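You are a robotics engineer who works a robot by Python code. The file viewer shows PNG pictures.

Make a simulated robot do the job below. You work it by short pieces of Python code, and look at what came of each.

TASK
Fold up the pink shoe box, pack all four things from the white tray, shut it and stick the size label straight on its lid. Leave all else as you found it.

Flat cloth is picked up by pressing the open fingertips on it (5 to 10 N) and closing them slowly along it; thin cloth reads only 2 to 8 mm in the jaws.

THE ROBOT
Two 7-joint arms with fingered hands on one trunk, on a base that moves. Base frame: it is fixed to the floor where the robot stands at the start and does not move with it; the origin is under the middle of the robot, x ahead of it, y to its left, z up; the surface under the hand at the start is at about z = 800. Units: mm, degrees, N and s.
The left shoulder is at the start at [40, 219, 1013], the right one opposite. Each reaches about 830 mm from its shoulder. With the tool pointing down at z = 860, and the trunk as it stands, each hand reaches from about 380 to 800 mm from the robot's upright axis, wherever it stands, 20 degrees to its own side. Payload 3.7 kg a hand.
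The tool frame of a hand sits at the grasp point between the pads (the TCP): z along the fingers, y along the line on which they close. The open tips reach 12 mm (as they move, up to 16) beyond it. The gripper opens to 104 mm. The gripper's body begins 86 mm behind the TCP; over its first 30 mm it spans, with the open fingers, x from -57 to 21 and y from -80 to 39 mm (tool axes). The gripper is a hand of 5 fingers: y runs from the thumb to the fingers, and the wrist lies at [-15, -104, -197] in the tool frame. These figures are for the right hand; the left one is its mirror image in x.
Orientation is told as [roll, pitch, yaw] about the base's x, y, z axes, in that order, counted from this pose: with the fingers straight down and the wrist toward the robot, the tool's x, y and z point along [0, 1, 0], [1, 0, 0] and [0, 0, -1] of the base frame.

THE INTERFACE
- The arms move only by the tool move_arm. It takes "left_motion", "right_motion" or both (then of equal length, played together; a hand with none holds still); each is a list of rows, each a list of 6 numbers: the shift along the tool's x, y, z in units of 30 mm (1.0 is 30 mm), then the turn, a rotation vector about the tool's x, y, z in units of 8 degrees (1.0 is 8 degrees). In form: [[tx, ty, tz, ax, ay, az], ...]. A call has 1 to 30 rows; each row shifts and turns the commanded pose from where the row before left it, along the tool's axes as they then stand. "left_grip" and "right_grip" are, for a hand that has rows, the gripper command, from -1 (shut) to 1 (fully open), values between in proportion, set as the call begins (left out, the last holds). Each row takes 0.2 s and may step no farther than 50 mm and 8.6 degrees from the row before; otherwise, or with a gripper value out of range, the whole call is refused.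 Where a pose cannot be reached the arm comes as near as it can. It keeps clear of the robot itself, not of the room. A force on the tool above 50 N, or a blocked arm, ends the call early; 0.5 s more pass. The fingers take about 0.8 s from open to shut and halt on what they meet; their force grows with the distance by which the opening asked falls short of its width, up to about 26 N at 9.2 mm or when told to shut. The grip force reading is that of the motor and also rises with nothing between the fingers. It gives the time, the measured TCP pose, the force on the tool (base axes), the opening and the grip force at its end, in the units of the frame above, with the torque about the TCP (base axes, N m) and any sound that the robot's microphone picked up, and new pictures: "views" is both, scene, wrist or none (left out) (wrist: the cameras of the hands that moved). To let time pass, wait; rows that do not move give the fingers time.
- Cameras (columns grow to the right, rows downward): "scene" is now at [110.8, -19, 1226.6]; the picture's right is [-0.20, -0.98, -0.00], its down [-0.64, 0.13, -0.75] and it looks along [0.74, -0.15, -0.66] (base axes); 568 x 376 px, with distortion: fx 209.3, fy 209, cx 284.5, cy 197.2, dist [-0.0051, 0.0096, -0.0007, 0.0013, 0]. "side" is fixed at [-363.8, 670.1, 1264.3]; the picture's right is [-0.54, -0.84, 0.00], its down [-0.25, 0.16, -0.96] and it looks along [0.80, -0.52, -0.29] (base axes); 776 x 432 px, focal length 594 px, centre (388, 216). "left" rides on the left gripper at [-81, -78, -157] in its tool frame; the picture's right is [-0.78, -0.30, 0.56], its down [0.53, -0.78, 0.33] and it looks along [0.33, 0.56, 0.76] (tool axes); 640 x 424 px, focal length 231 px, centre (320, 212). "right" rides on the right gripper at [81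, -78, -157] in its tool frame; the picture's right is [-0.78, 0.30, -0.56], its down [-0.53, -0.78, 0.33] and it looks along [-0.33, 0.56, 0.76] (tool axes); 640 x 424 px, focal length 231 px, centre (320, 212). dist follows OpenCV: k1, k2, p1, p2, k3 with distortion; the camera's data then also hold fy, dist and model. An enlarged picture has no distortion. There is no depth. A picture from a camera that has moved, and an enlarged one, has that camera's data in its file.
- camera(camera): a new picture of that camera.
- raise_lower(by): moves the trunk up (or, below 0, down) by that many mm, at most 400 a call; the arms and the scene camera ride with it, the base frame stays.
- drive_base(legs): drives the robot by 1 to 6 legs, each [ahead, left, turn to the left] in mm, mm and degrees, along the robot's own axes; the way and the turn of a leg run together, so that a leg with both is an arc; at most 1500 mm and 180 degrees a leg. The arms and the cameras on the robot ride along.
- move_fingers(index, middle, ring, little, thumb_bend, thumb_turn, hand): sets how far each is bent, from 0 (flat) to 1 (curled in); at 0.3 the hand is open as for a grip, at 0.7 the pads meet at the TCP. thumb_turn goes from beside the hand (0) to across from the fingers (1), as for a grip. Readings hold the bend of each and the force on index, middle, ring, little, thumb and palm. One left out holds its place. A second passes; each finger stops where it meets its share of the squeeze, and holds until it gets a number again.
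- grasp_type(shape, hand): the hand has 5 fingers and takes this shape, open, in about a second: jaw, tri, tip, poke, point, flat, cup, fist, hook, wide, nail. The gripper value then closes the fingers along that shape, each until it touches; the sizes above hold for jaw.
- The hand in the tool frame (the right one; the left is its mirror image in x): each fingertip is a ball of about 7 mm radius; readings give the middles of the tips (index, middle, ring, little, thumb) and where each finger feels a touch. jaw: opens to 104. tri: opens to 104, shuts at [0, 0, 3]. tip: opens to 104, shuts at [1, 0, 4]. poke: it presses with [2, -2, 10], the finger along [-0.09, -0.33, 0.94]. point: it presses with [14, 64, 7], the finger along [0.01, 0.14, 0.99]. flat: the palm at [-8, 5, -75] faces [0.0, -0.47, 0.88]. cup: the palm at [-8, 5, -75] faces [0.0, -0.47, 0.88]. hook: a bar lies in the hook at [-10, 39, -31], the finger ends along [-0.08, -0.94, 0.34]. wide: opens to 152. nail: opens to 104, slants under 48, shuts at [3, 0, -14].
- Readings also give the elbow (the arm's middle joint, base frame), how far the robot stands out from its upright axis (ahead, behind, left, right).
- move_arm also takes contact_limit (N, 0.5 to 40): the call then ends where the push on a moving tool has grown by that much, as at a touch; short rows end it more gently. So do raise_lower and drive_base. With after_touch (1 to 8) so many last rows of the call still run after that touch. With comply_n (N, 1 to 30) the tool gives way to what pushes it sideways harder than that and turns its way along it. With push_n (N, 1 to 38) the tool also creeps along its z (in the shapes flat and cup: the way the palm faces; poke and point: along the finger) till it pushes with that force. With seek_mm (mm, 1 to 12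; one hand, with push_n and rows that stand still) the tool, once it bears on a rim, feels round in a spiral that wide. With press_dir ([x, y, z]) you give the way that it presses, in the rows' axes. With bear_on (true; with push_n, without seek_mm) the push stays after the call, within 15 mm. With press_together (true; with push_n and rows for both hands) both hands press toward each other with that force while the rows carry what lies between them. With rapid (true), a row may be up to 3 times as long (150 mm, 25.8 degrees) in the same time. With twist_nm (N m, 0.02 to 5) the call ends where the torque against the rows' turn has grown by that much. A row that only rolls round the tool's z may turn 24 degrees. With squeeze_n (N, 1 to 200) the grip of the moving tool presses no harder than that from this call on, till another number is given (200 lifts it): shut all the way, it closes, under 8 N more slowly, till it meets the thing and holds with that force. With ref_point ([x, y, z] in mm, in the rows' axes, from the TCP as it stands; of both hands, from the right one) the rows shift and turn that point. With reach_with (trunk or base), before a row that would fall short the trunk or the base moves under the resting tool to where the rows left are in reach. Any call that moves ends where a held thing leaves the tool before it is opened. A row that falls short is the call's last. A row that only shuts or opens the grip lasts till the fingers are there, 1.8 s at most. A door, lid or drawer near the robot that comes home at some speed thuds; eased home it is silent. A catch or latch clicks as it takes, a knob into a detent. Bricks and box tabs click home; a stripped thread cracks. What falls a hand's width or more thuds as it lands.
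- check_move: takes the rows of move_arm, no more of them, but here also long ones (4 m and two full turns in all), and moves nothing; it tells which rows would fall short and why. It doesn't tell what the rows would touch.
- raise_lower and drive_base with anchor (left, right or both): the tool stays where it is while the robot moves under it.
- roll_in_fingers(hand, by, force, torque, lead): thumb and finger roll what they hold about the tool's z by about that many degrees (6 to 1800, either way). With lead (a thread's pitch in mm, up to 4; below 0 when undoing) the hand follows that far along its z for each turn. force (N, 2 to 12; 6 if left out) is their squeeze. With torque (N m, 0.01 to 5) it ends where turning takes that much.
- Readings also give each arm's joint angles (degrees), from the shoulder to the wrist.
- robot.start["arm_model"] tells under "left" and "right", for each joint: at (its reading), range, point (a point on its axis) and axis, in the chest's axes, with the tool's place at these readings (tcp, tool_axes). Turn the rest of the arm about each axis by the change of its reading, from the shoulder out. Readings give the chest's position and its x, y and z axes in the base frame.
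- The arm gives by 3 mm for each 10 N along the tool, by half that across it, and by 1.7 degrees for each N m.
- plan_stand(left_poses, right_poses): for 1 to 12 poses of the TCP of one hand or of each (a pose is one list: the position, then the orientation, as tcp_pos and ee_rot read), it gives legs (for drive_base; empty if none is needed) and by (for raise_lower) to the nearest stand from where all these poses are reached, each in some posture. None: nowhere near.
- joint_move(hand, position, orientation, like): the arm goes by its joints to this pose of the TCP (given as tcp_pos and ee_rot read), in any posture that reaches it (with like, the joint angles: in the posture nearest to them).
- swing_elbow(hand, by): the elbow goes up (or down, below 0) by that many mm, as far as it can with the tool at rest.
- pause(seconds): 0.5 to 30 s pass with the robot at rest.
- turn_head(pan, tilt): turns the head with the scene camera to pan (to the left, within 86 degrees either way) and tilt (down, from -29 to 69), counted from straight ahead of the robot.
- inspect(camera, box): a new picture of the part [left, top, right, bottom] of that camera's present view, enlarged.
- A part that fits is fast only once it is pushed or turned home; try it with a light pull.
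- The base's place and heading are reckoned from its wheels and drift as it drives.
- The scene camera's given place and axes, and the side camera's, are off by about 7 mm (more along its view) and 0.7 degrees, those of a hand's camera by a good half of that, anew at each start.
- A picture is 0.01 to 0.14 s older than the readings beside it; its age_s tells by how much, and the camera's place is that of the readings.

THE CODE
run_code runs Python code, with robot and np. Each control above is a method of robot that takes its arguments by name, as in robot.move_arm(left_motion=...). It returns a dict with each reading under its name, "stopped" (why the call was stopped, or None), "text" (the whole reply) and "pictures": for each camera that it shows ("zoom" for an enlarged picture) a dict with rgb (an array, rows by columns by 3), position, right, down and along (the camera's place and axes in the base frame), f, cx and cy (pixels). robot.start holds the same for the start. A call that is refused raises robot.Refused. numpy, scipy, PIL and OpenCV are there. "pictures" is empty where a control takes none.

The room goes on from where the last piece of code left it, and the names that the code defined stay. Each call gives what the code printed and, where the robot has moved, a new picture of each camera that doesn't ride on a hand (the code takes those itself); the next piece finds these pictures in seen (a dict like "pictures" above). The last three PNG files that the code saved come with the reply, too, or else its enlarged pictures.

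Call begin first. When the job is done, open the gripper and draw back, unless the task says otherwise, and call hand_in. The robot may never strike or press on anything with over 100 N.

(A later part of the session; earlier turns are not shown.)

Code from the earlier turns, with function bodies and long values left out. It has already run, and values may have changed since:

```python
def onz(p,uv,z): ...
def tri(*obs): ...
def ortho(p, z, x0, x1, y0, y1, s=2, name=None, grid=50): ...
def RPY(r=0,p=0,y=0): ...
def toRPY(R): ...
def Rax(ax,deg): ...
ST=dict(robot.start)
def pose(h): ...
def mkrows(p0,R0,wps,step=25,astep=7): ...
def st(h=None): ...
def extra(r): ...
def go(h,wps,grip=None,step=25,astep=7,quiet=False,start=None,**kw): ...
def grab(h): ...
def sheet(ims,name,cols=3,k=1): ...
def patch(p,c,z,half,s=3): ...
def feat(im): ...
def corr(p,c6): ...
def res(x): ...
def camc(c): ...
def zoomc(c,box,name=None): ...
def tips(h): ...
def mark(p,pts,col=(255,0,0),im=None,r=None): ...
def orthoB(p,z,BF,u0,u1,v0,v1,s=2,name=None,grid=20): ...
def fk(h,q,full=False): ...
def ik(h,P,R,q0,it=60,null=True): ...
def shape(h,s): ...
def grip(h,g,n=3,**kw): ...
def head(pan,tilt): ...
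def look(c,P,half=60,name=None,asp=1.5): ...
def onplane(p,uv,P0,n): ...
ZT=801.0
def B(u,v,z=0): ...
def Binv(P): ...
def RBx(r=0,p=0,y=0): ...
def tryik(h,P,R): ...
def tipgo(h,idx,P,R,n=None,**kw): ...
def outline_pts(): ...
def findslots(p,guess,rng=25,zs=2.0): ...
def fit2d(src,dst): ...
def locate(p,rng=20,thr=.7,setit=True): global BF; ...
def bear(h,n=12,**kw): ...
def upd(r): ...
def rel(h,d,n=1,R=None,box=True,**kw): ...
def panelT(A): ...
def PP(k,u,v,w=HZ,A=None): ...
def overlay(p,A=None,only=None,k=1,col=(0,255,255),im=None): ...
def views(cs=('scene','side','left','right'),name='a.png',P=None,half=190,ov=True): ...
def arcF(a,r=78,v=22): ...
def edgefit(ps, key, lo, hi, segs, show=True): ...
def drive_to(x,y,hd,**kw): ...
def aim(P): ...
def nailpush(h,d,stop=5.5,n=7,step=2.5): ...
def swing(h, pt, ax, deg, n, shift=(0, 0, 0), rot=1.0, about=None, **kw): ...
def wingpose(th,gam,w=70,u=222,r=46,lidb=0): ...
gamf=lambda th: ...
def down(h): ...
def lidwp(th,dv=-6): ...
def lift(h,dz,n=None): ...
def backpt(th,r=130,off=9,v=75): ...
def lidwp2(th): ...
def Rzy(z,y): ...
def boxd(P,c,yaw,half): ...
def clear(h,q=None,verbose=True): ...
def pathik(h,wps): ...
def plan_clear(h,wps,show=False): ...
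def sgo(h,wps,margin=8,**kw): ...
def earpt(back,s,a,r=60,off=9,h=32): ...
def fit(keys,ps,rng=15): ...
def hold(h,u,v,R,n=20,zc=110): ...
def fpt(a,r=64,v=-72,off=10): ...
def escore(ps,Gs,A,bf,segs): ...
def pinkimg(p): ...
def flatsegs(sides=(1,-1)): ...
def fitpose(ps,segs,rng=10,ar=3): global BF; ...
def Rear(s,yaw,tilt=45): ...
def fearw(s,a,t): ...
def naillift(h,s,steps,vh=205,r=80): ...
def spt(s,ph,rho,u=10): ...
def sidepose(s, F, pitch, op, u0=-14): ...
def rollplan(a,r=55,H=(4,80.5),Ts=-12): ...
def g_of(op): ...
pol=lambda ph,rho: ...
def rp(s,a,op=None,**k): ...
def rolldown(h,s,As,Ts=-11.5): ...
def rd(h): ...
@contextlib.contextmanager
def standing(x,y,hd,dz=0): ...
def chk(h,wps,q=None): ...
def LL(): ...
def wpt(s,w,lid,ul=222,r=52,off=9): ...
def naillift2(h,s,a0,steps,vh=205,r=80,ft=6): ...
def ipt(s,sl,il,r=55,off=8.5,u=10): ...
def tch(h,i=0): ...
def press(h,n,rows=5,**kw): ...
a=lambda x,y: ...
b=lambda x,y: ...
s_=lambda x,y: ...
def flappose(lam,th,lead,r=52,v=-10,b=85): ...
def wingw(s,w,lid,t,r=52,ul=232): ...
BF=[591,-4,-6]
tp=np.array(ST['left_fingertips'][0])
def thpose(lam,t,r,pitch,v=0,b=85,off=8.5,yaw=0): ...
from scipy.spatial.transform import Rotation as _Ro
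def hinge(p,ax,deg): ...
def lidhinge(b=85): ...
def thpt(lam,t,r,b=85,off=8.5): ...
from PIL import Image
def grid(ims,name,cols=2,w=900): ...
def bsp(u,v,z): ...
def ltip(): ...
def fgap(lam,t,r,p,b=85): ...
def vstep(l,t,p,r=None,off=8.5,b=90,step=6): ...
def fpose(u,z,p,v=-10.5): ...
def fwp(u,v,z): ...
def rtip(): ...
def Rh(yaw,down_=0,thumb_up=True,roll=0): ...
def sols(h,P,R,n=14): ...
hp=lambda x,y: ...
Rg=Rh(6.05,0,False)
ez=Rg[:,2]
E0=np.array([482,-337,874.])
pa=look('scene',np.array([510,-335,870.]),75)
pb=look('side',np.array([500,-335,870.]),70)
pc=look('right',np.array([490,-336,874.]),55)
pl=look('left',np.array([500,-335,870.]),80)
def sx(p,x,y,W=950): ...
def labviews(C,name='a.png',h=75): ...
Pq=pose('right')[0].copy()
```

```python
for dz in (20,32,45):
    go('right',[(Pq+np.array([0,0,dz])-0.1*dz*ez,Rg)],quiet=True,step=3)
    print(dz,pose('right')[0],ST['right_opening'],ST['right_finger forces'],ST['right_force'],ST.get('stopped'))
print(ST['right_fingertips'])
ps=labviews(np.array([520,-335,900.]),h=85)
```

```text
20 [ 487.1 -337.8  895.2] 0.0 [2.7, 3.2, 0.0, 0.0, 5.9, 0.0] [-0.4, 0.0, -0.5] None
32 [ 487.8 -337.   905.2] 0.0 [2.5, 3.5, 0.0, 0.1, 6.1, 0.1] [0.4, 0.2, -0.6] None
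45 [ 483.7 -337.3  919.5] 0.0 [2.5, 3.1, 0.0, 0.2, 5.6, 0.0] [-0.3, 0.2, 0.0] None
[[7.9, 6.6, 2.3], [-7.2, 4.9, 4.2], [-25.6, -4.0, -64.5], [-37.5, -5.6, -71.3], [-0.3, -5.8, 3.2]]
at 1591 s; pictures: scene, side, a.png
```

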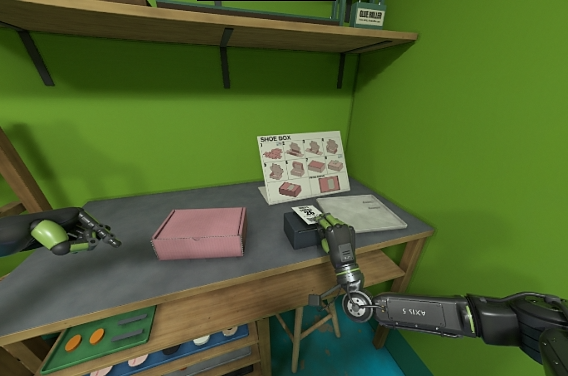

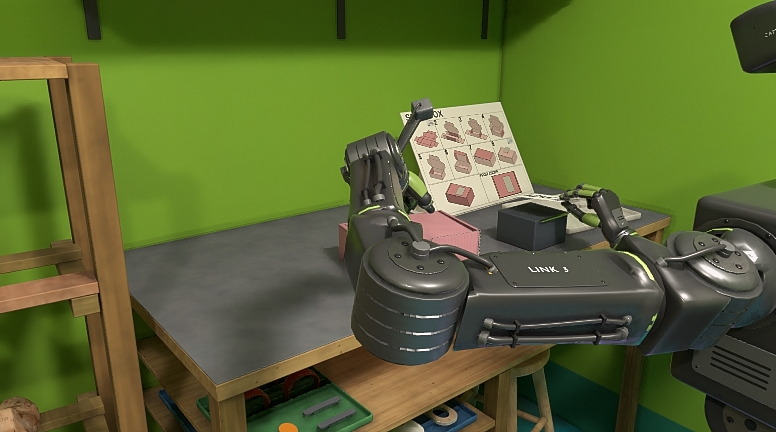

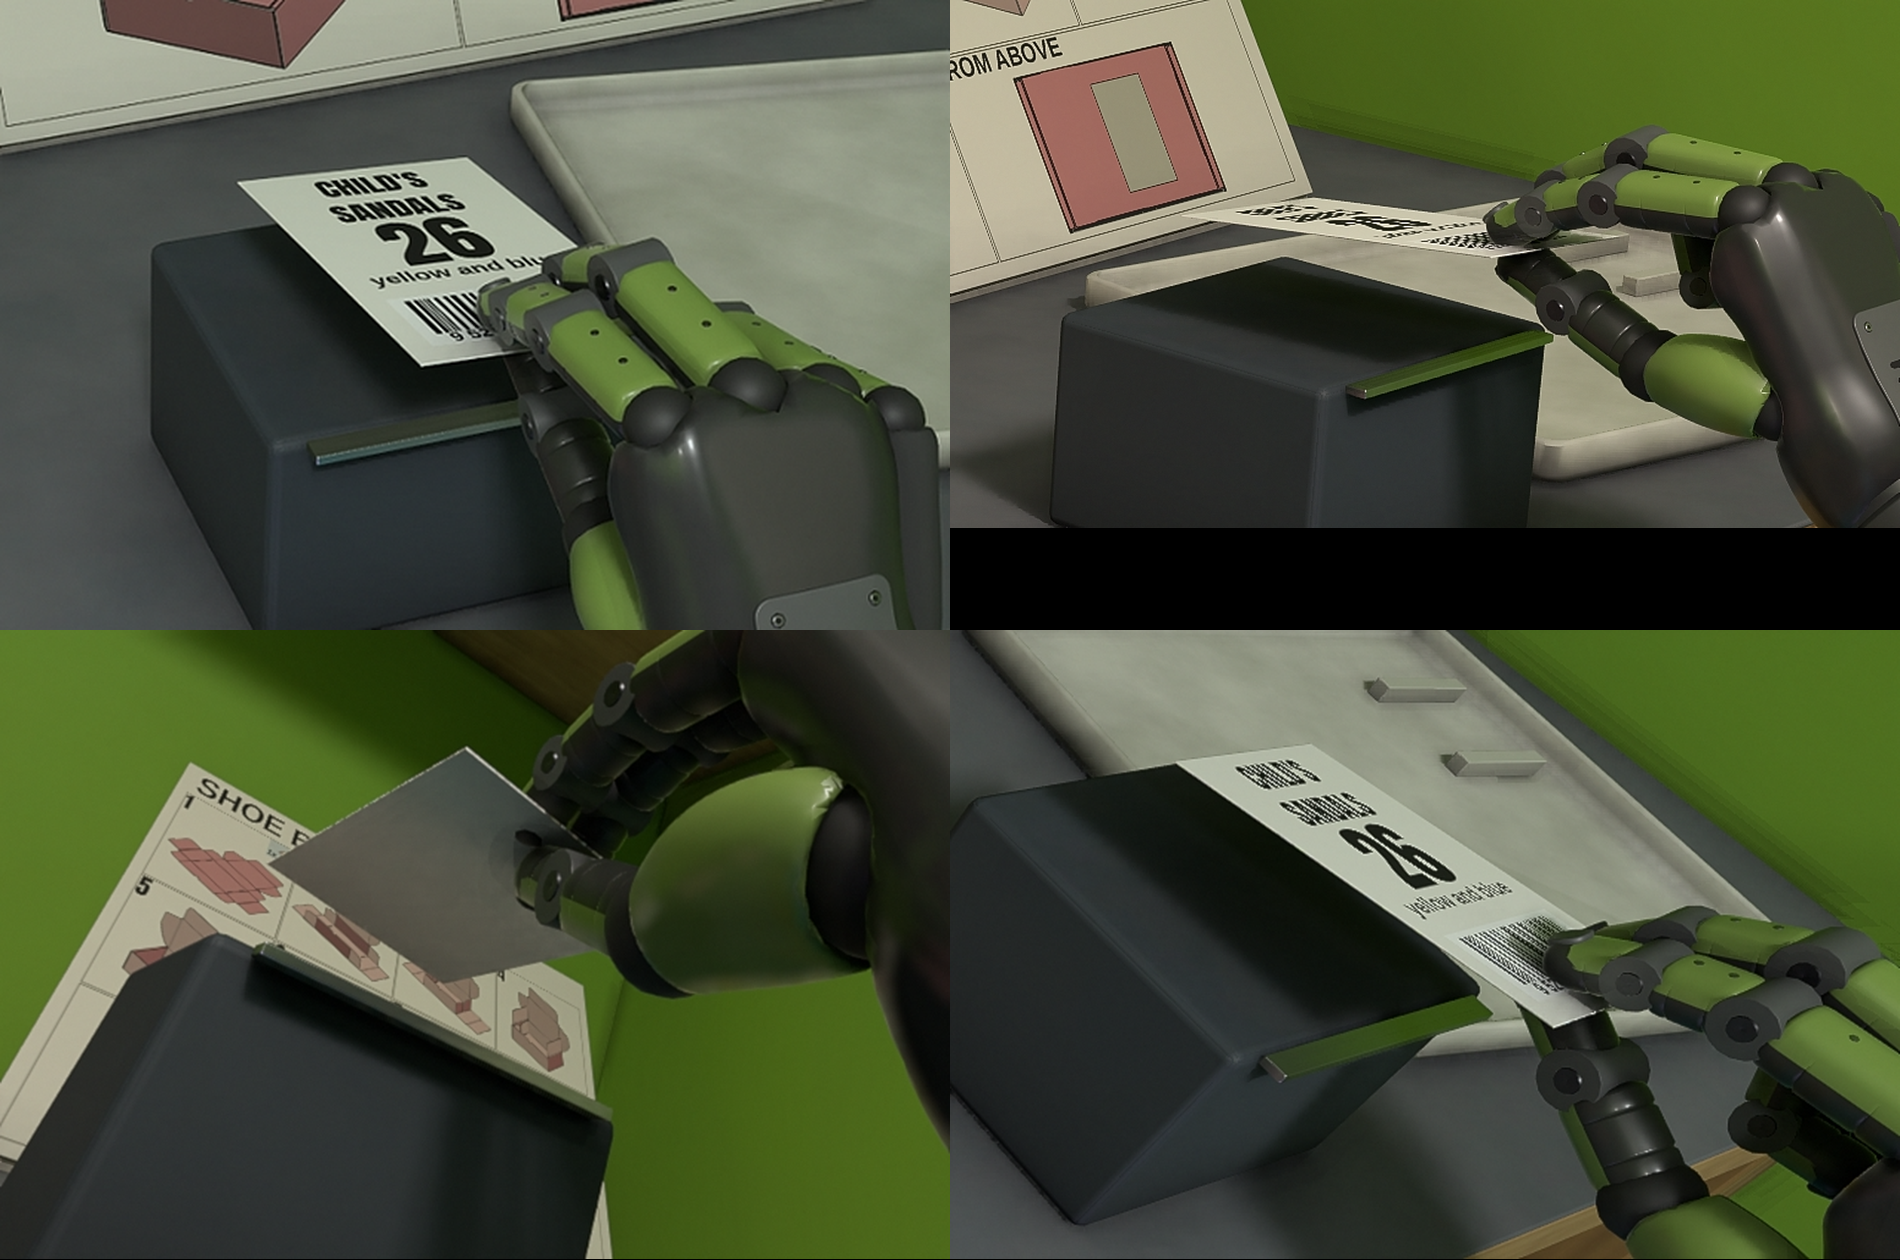

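```python
go('right',[(np.array([470,-325,965.]),Rh(2,11,False))],quiet=True,step=8,astep=3)
print(ST['right_finger forces'],ST['right_joint angles'])
Rlp=RBx(0,-30,-55)
for stand in [(-20,60,0),(0,90,-3),(-20,100,0)]:
    with standing(*stand):
        print(stand)
        chk('right',[('h',(B(-60,-60,165),Rh(-7,11,False))),('lay',(B(-48,-20,112),Rh(-7,11,False))),('back',(B(-100,-20,112),Rh(-7,11,False)))])
        chk('left',[('h',(B(45,20,150)-Rlp@tp,Rlp)),('p',(B(45,-20,88)-Rlp@tp,Rlp))])
```

```text
[2.6, 3.4, 0.0, 0.0, 6.0, 0.0] [69.0, 57.9, -89.0, 122.6, -49.2, -70.9, 109.3]
(-20, 60, 0)
  h [ 39  31 -55 120 -57 -68  76] 0.0 0.0 sh-wr 340 (93, 'fore', 'table')
  lay [ 29  18 -49 109 -72 -58  79] 0.0 0.0 sh-wr 387 (38, 'wrist', 'table')
  back [ 20  16 -47 118 -76 -57  73] 0.0 0.0 sh-wr 349 (64, 'wrist', 'table')
  h [ 81   9 -52  51  93 -52 -35] 0.0 0.0 sh-wr 569 (125, 'upper', 'table')
  p [ 73   3 -46  50  83 -49 -37] 0.0 0.0 sh-wr 570 (88, 'upper', 'table')
(0, 90, -3)
  h [ 38  34 -55 124 -56 -67  77] 0.0 0.0 sh-wr 324 (93, 'fore', 'table')
  lay [ 27  21 -48 113 -71 -56  79] 0.0 0.0 sh-wr 371 (38, 'wrist', 'table')
  back [ 17  19 -46 122 -75 -55  73] 0.0 0.0 sh-wr 331 (64, 'wrist', 'table')
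  h [ 81  14 -58  62  90 -48 -23] 0.0 0.0 sh-wr 544 (114, 'upper', 'table')
  p [ 71   8 -52  61  79 -46 -25] 0.0 0.0 sh-wr 547 (69, 'upper', 'table')
(-20, 100, 0)
  h [ 39  39 -54 122 -55 -67  81] 0.0 0.0 sh-wr 330 (93, 'fore', 'table')
  lay [ 27  24 -46 112 -70 -56  82] 0.0 0.0 sh-wr 375 (38, 'wrist', 'table')
  back [ 17  22 -42 121 -73 -54  75] 0.0 0.0 sh-wr 334 (64, 'wrist', 'table')
  h [ 83   3 -54  46  91 -50 -34] 0.0 0.0 sh-wr 577 (131, 'upper', 'table')
  p [ 75  -3 -48  44  83 -47 -37] 0.0 0.0 sh-wr 581 (98, 'upper', 'table')
at 1593 s; pictures: scene, side
```

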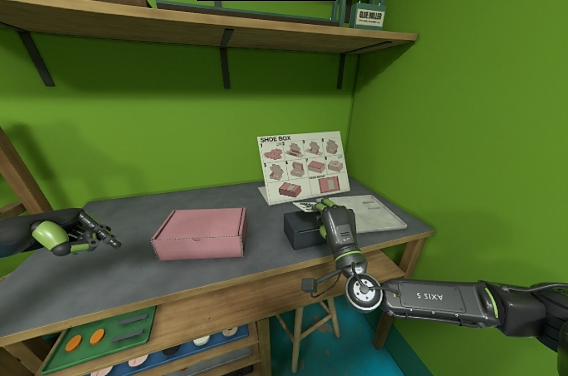

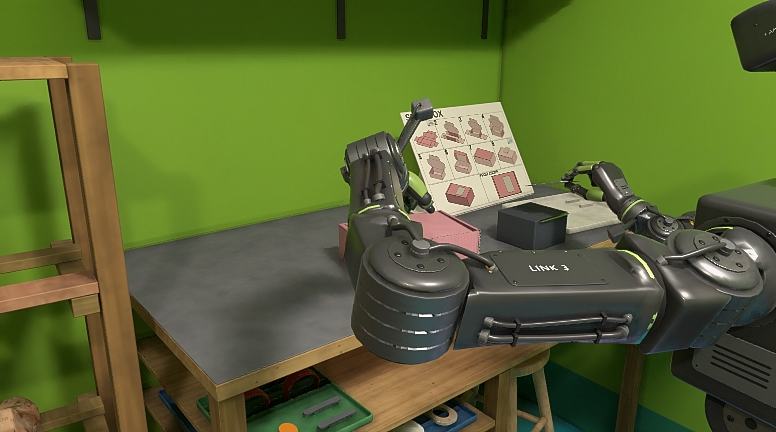

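```python
with standing(-10,70,-3):
    print(clear('left'),clear('right'))
drive_to(-10,70,-3)
head(-5,35)
print(pose('right')[0],pose('left')[0],ST['right_finger forces'])
go('left',[(B(10,150,200)-Rlp@tp,Rlp)],quiet=True)
print(ST['left_fingertips'])
ps=[look('scene',B(0,-30,80),170),look('left',B(0,-30,80),170),camc('right'),look('side',B(0,-30,80),170)]
grid([p['rgb'] for p in ps],'a.png',2,950)
```

```text
left clear [(143, 'fore', 'rack'), (145, 'wrist', 'rack'), (215, 'wrist', 'table')] elbow [ 135.  589. 1047.]
right clear [(99, 'wrist', 'table'), (100, 'fore', 'table'), (106, 'cam', 'table')] elbow [ 176. -417.  950.]
(143, 'fore', 'rack') (99, 'wrist', 'table')
base [-11.2, 65.3, -3.3] out [578.0, 418.0, 591.0, 540.0]
[ 539.4 -164.6  964.3] [477.5 275.2 990.5] [2.5, 3.3, 0.0, 0.0, 5.8, 0.1]
[[-2.2, -0.7, 3.3], [9.4, -2.7, -46.8], [25.1, -6.6, -54.7], [37.3, -8.6, -62.0], [-5.8, -2.5, -41.0]]
at 1599 s; pictures: scene, side, a.png
```

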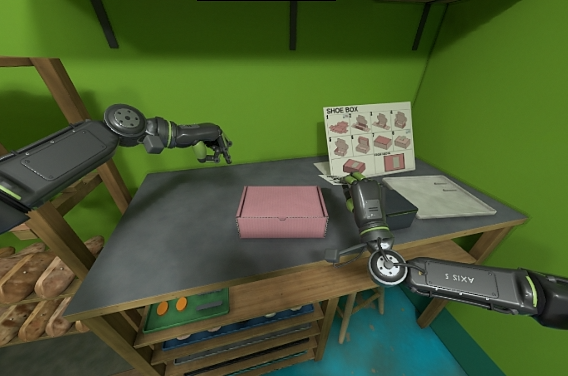

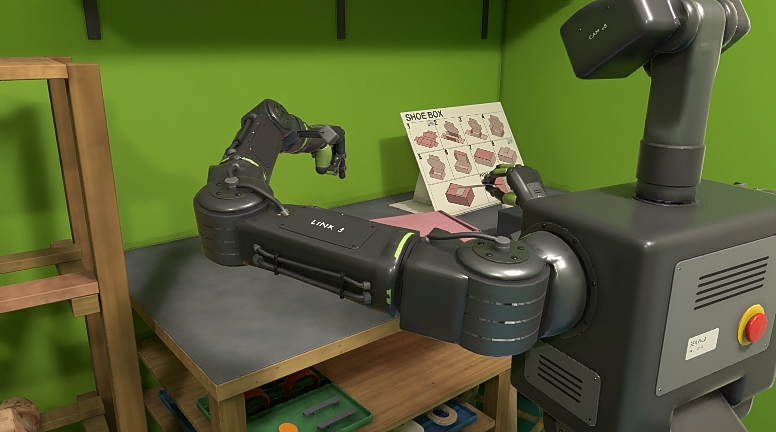

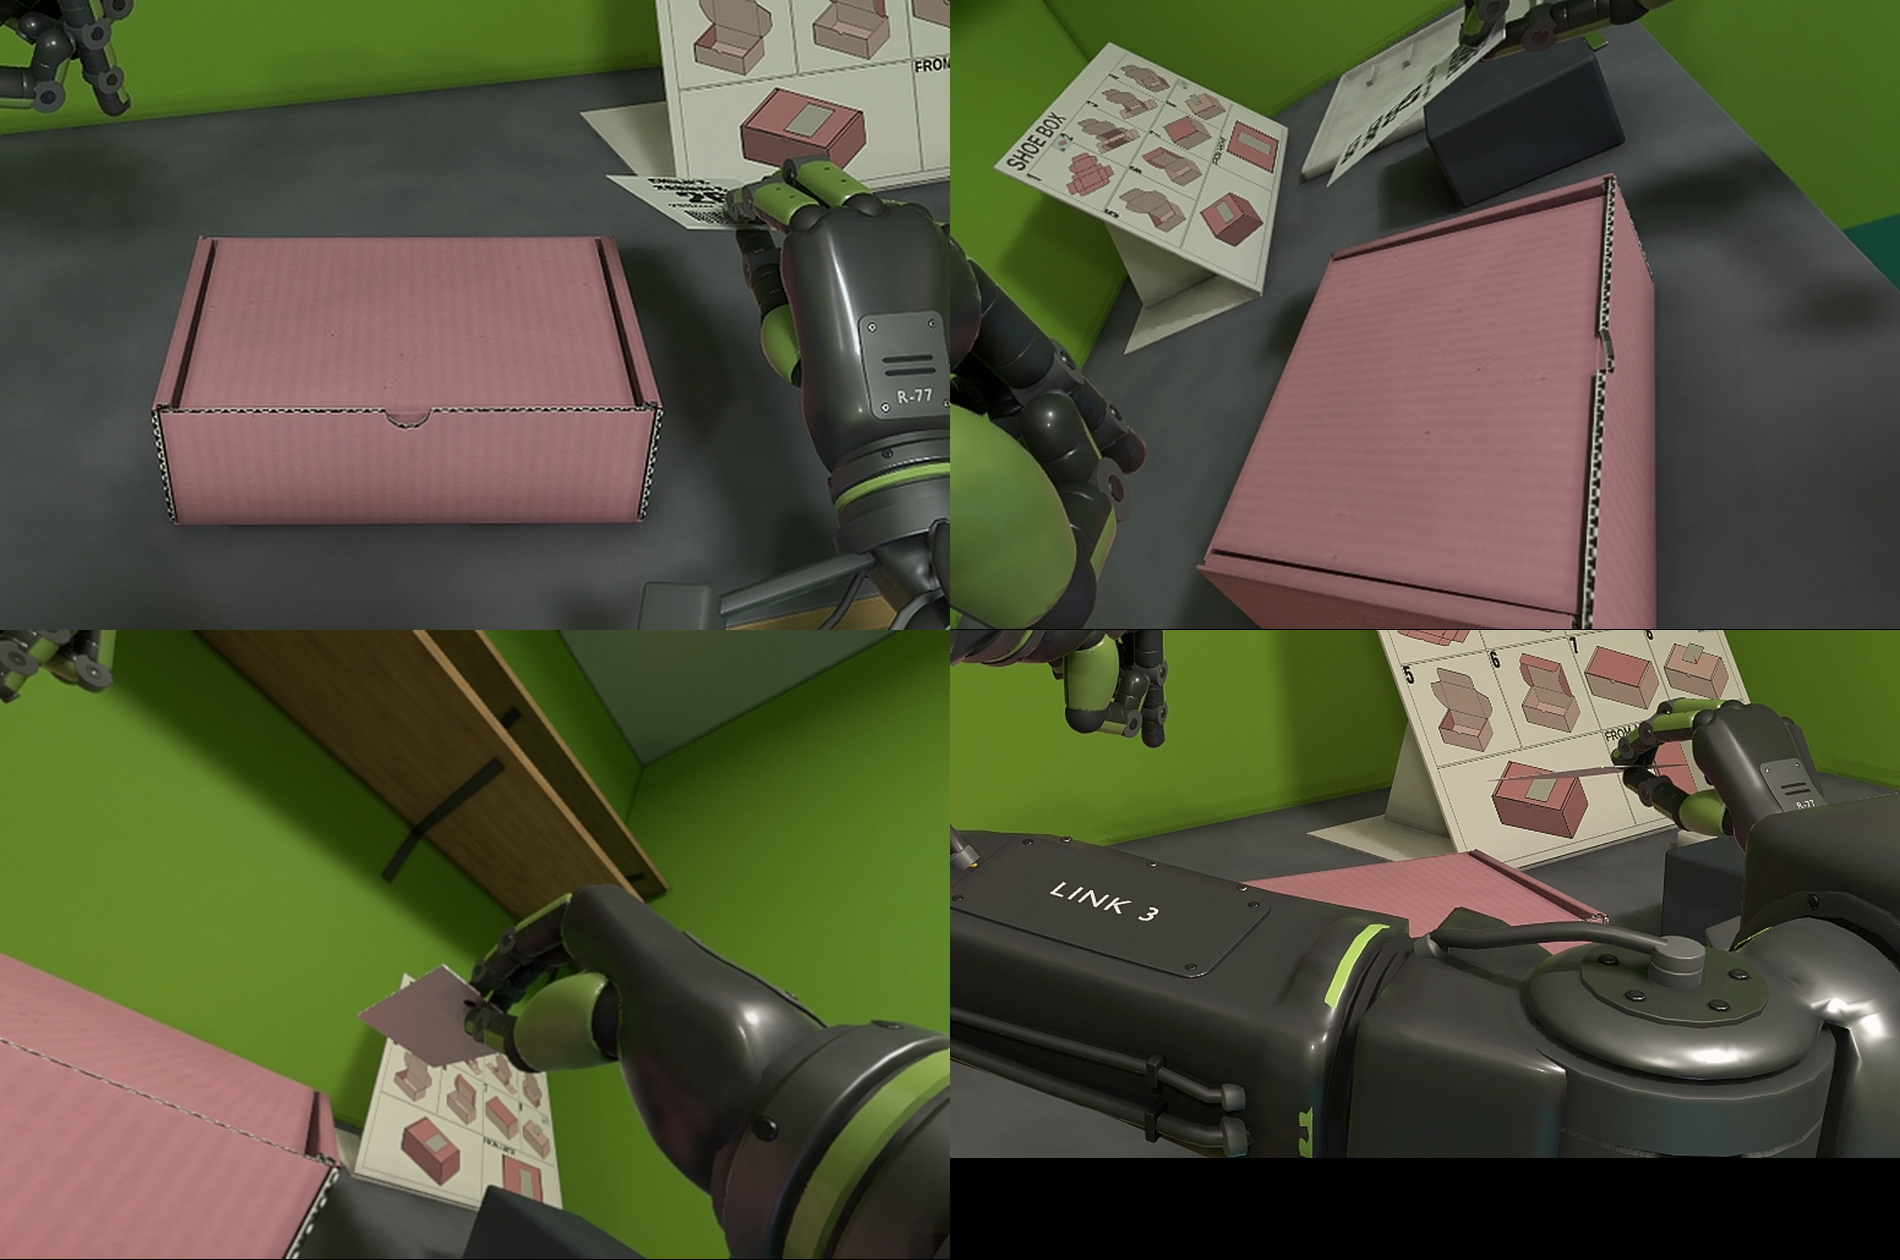

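```python
p1=look('scene',B(0,0,80),120); p2=look('left',B(0,0,80),150)
o1=orthoB(p1,ZT+81,BF,-100,100,-150,150,4); o2=orthoB(p2,ZT+81,BF,-100,100,-150,150,4)
grid([o1,o2],'a.png',1,1200)
```

```text
at 1599 s; pictures: a.png
```

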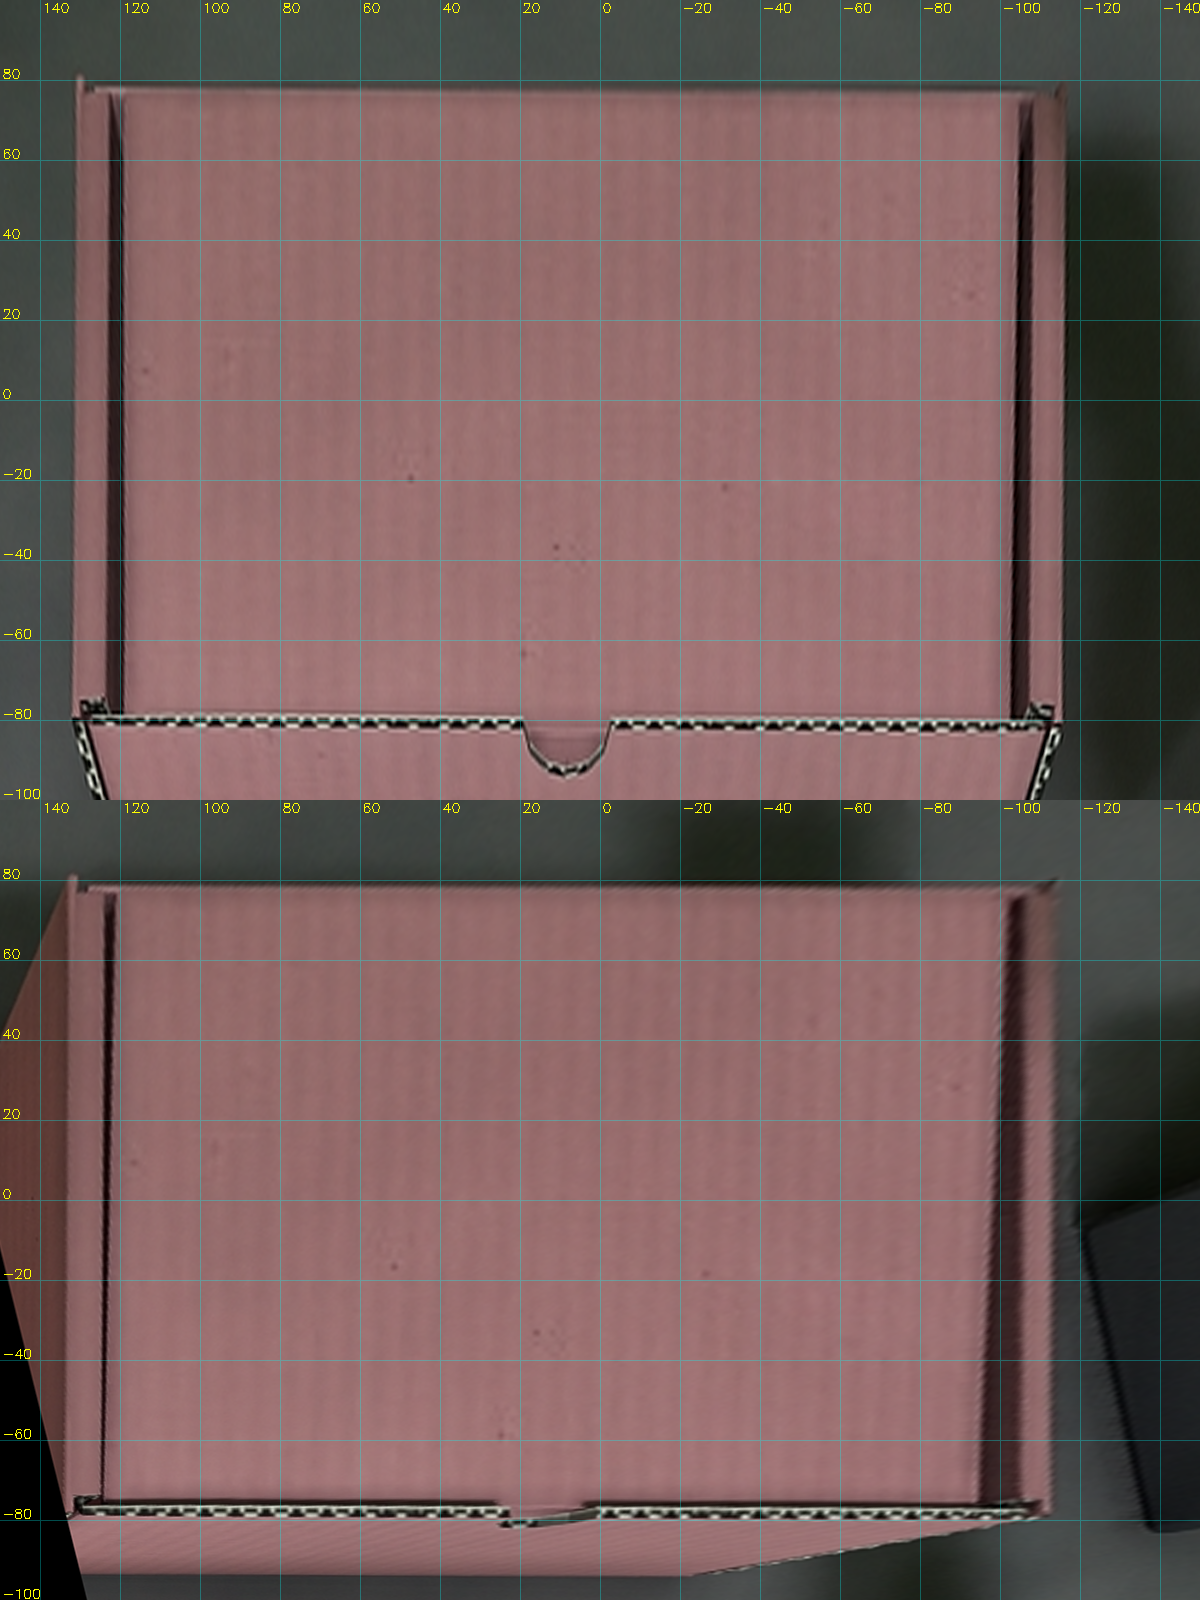

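```python
c=B(0,8.5,0); BF[:]=[c[0],c[1],-7.15]
Rlay=Rh(-7.15-1.0,11,False,roll=0)
go('right',[(B(-55,-60,165),Rlay),(B(-48,-20,140),Rlay)],quiet=True,step=10,astep=3)
go('left',[(B(40,110,190)-Rlp@tp,Rlp)],quiet=True)
print(Binv(pose('right')[0]),ST['right_finger forces'],ST['right_force'],ST['right_joint angles'])
qa=look('scene',B(0,-10,100),100); qb=look('left',B(0,-10,100),130); qc=look('right',B(0,-20,110),70)
for n,p in (('a.png',qa),('b.png',qb),('c.png',qc)):
    im=Image.fromarray(p['rgb']); im.resize((im.width*2,im.height*2),Image.LANCZOS).save(n)
```

```text
[-48.8 -18.9 139.7] [3.0, 3.1, 0.0, 0.0, 6.1, 0.1] [-0.3, -1.1, -0.7] [65.8, 25.9, -89.4, 110.7, -50.1, -90.8, 91.4]
at 1603 s; pictures: scene, side, a.png, b.png, c.png
```

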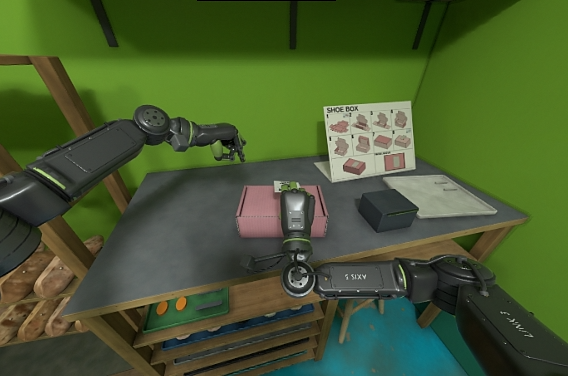

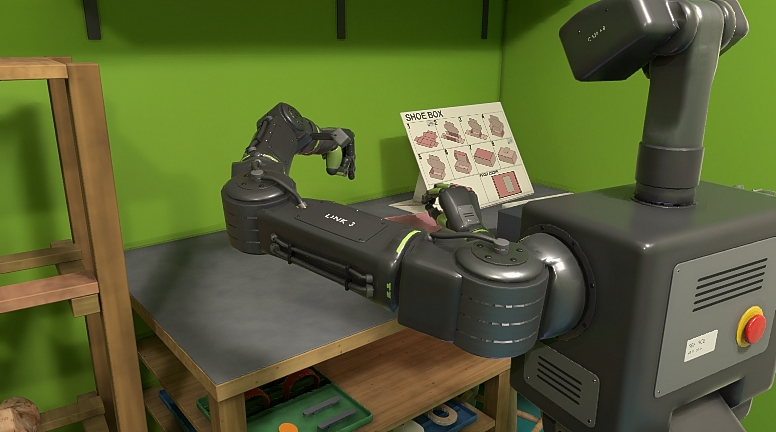

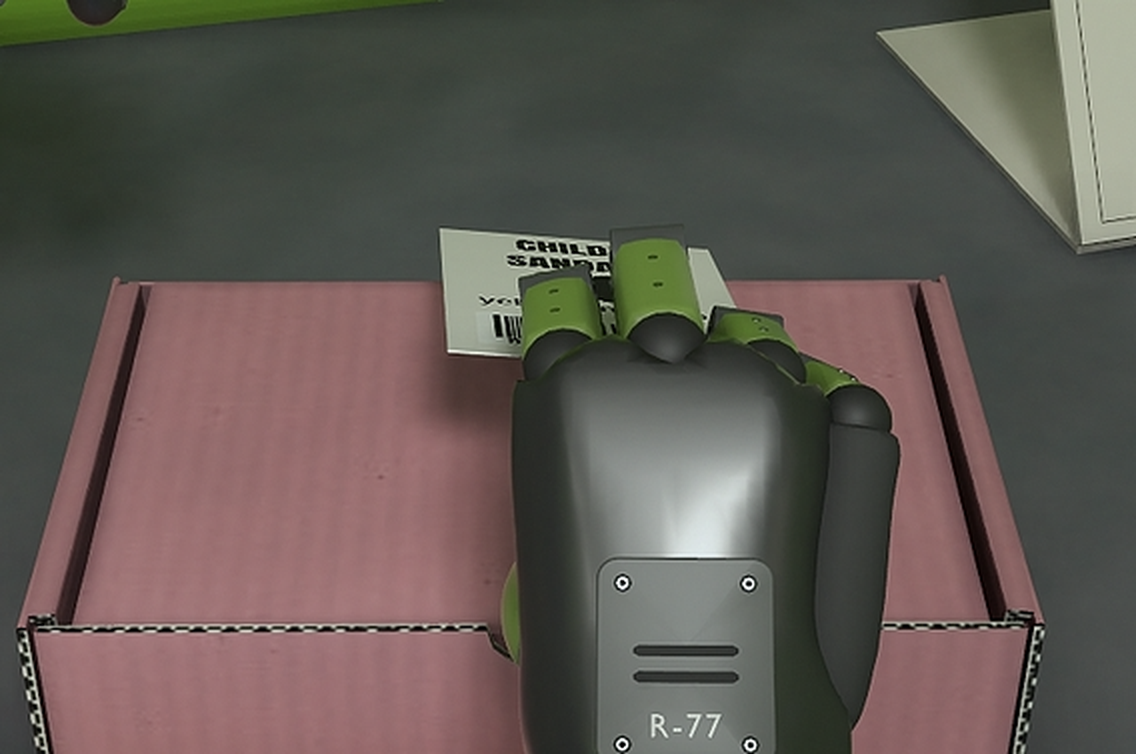

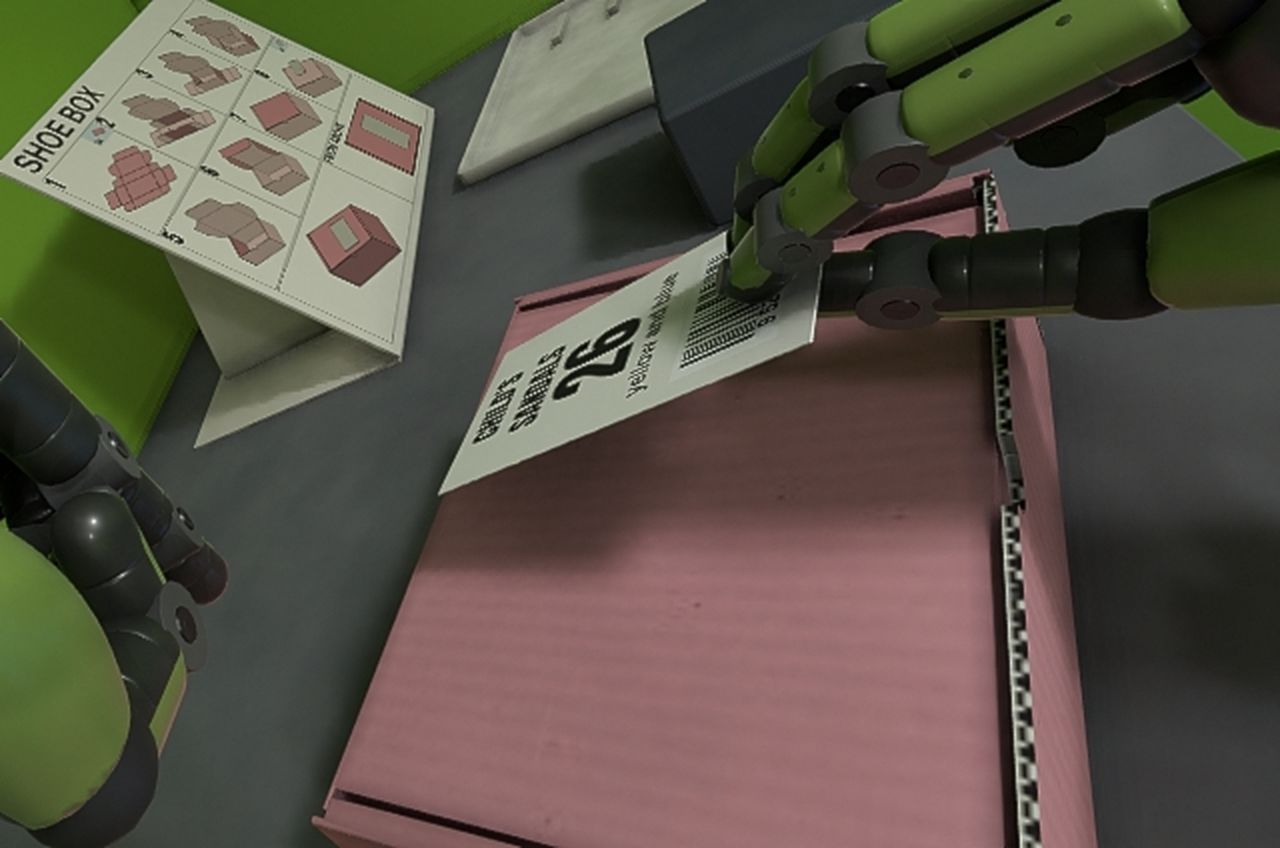

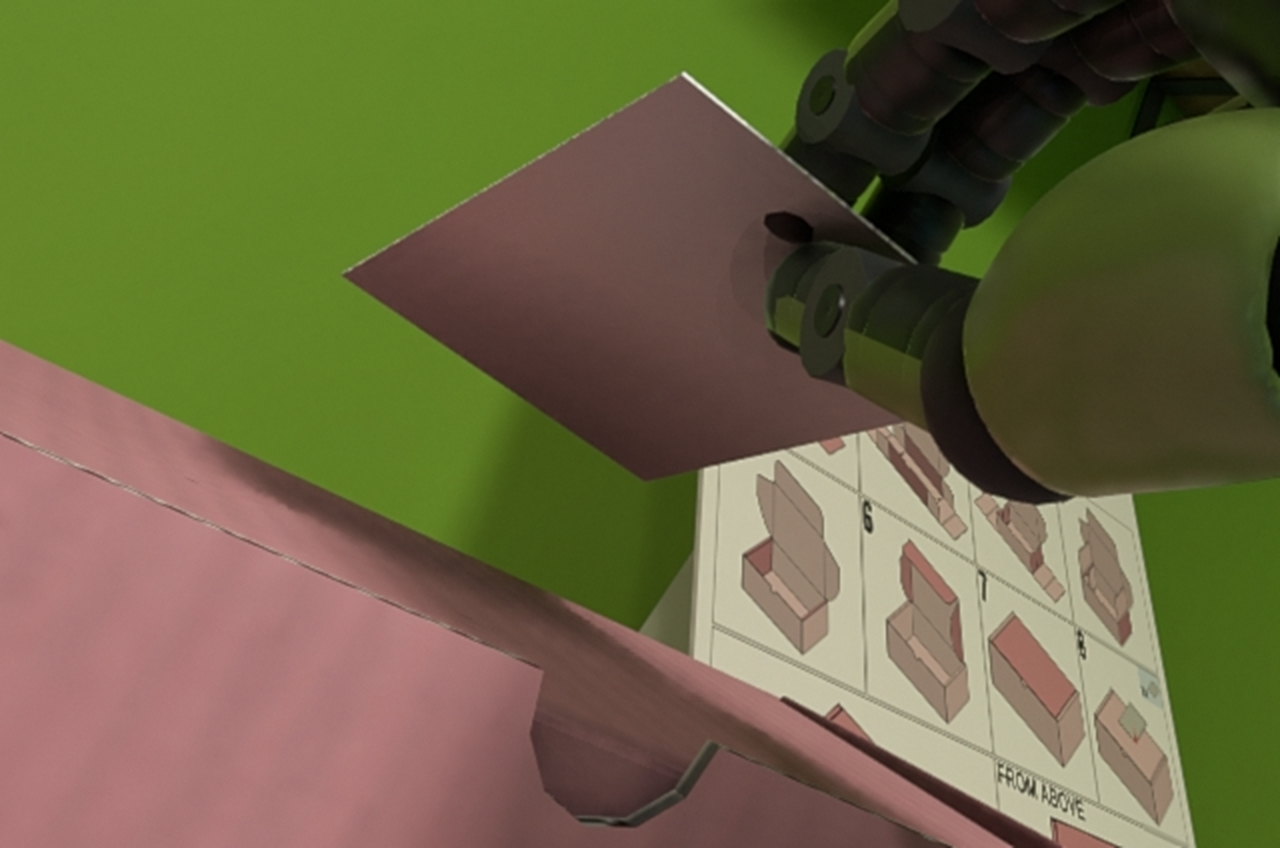

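```python
from scipy.optimize import least_squares
LW,LL=76.2,115.6
LC={'NL':(-LL/2,LW/2,0),'FL':(LL/2,LW/2,0),'FR':(LL/2,-LW/2,0),'NR':(-LL/2,-LW/2,0)}
BC={'BL':(81,123,81),'BR':(81,-123,81),'FLb':(-81,123.5,80),'FRb':(-81,-123.5,80),'n+':(-80,11,80),'n-':(-80,-11,80)}
RB=lambda: np.column_stack([B(1,0,0)-B(0,0,0),B(0,1,0)-B(0,0,0),[0,0,1]])
def pj(p,W,d):
    Rc=_Ro.from_rotvec(np.radians(d[:3])).as_matrix()
    X=Rc@(W-np.array(p['position'])-d[3:])
    z=X@np.array(p['along']); return np.array([p['cx']+p['f']*(X@np.array(p['right']))/z,p['cy']+p['f']*(X@np.array(p['down']))/z])
def labfit(obs,x0=(0,-20,110,0,15,0)):
    def labpt(x,k): return x[:3]+_Ro.from_euler('xyz',x[3:6],degrees=True).as_matrix()@np.array(LC[k])
    def res(x,show=False):
        r=[]
        for i,(p,o) in enumerate(obs):
            d=x[6+6*i:12+6*i]; r+=list(d[:3]/0.5)+list(d[3:]/4)
            for k,uv in o.items():
                W=B(*(labpt(x,k) if k in LC else BC[k]))
                e=(pj(p,W,d)-np.array(hp(*uv)))*np.linalg.norm(W-np.array(p['position']))/p['f']
                r+=list(e/(0.4 if k in LC else 0.9))
                if show: print(i,k,np.round(e,1),end='; ')
        return np.array(r)
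    s=least_squares(res,np.r_[x0,np.zeros(6*len(obs))]); res(s.x,True); print()
    print('label centre',s.x[:3],'rpy',s.x[3:6]); print({k:np.round(labpt(s.x,k),1).tolist() for k in LC}); print(np.round(s.x[6:].reshape(-1,6),1))
    return s.x[:6]
obs=[(qa,{'BL':(117,278),'BR':(943,277),'FLb':(19,630),'FRb':(1044,625),'n+':(490,628),'NL':(448,354),'FL':(440,228),'FR':(707,249)}),
     (qb,{'BL':(313,820),'BR':(516,299),'FRb':(993,172),'n+':(1012,507),'n-':(1005,436),'NL':(812,344),'FL':(439,493),'FR':(505,354)}),
     (qc,{'n+':(543,669),'n-':(715,744),'NL':(684,73),'FL':(342,274),'FR':(646,480)})]
xl=labfit(obs)
def label_in_tool(xl):
    P,R=pose('right'); RL=RB()@_Ro.from_euler('xyz',xl[3:6],degrees=True).as_matrix()
    return R.T@(B(*xl[:3])-P),R.T@RL
cT,RT=label_in_tool(xl); print(cT,RT)
```

```text
0 BL [-0.2  0.1]; 0 BR [-1.3 -0.6]; 0 FLb [0.2 0.9]; 0 FRb [-0.6  0.5]; 0 n+ [-0.7  0. ]; 0 NL [-0.1 -0.2]; 0 FL [-0. -0.]; 0 FR [0.6 0. ]; 1 BL [ 0.7 -1.8]; 1 BR [-0.4  1. ]; 1 FRb [ 0.7 -0.1]; 1 n+ [-0.7 -0.9]; 1 n- [ 0.2 -0.3]; 1 NL [ 0.4 -0.1]; 1 FL [-0.6  0.6]; 1 FR [0.1 0. ]; 2 n+ [-0.2 -0.2]; 2 n- [ 0.2 -0. ]; 2 NL [0.1 0. ]; 2 FL [-0.1 -0. ]; 2 FR [0. 0.]; 
label centre [ -4.9 -15.7 127.7] rpy [ 6.3 15.7  2.8]
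{'NL': [-61.2, 19.5, 147.3], 'FL': [50.0, 24.9, 116.0], 'FR': [51.4, -50.9, 108.0], 'NR': [-59.8, -56.3, 139.3]}
[[ 0.   0.1  0.1 -2.   1.8  0.3]
 [-0.3 -0.  -0.1 -3.5  0.4  3.7]
 [-0.1 -0.1 -0.2 -4.3 -0.8  2.1]]
Traceback (most recent call last):
  File "code221", line 32, in <module>
    cT,RT=label_in_tool(xl); print(cT,RT)
          ~~~~~~~~~~~~~^^^^
  File "code221", line 30, in label_in_tool
    P,R=pose('right'); RL=RB()@_Ro.from_euler('xyz',xl[3:6],degrees=True).as_matrix()
        ~~~~^^^^^^^^^
  File "code5", line 14, in pose
    def pose(h): return np.array(ST[h+'_tcp_pos'],float),RPY(*ST[h+'_ee_rot'])
                                                         ~~~^^^^^^^^^^^^^^^^^^
  File "code5", line 4, in RPY
    def RPY(r=0,p=0,y=0): return Rot.from_euler('xyz',[r,p,y],degrees=True).as_matrix()@RB
                                 ~~~~~~~~~~~~~~~~~~~~~~~~~~~~~~~~~~~~~~~~~~~~~~~~~~~~~~^~~
ValueError: matmul: Input operand 1 does not have enough dimensions (has 0, gufunc core with signature (n?,k),(k,m?)->(n?,m?) requires 1)
at 1603 s; pictures: none, as the robot has not moved
```

```python
RBOX=RB
RB=np.array([[0,1,0],[1,0,0],[0,0,-1.]])
import types
used=set()
def names(co):
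    s=set(co.co_names)
    for k in co.co_consts:
        if isinstance(k,types.CodeType): s|=names(k)
    return s
for n in ['go','sgo','pose','RPY','toRPY','RBx','B','Binv','look','camc','proj','tri','onz','orthoB','ortho','chk','ik','fk','clear','standing','drive_to','grip','shape','rd','tips','bear','press','lift','upd','head','down','plan_clear','pathik','g_of','overlay']:
    f=globals()[n]; f=getattr(f,'__wrapped__',f); used|=names(f.__code__)
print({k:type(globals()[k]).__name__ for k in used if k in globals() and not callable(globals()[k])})
print(pose('right'), Rlay)
def label_in_tool(xl):
    P,R=pose('right'); RL=RBOX()@_Ro.from_euler('xyz',xl[3:6],degrees=True).as_matrix()
    return R.T@(B(*xl[:3])-P),R.T@RL
cT,RT=label_in_tool(xl); print(cT,RT)
def laypose(tilt,gap,uf=57.3,v=-20,yaw=0,roll=0):
    RL=RBOX()@_Ro.from_euler('xyz',[roll,tilt,yaw],degrees=True).as_matrix()
    C=B(uf,v,80.2+gap)-RL@np.array([LL/2,0,0])
    R=RL@RT.T; return (C-R@cT,R)
for t in (14,16,18):
    P,R=laypose(t,0); print(t,Binv(P),R[:,2],R[:,0])
```

```text
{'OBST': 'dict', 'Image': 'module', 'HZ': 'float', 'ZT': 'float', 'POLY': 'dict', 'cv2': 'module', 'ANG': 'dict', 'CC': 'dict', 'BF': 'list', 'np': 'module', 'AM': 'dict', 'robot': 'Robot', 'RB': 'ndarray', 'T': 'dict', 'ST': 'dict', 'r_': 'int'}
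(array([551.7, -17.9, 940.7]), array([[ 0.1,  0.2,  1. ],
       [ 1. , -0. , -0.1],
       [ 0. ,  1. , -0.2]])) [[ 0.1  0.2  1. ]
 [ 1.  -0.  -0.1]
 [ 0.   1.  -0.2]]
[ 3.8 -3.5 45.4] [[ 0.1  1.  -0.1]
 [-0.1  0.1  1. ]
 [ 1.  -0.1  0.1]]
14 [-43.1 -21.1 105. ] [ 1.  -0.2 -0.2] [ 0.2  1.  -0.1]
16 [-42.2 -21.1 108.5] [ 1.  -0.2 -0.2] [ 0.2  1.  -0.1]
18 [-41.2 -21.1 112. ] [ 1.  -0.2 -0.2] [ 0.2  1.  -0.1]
at 1603 s; pictures: none, as the robot has not moved
```

```python
go('right',[laypose(17,20),laypose(17,8)],quiet=True,step=5,astep=2.5)
go('right',[laypose(17,8)],quiet=True)
print(Binv(pose('right')[0]),Binv(laypose(17,8)[0]),ST['right_finger forces'],ST['right_force'])
qa=look('scene',B(0,-10,90),100); qb=look('left',B(0,-10,90),130); qc=look('right',B(-10,-20,95),70)
for n,p in (('a.png',qa),('b.png',qb),('c.png',qc)):
    im=Image.fromarray(p['rgb']); im.resize((im.width*2,im.height*2),Image.LANCZOS).save(n)
```

```text
[-42.2 -21.5 118.3] [-41.7 -21.1 118.2] [2.6, 3.1, 0.0, 0.1, 5.7, 0.0] [-0.4, 0.0, 0.2]
at 1605 s; pictures: scene, side, a.png, b.png, c.png
```

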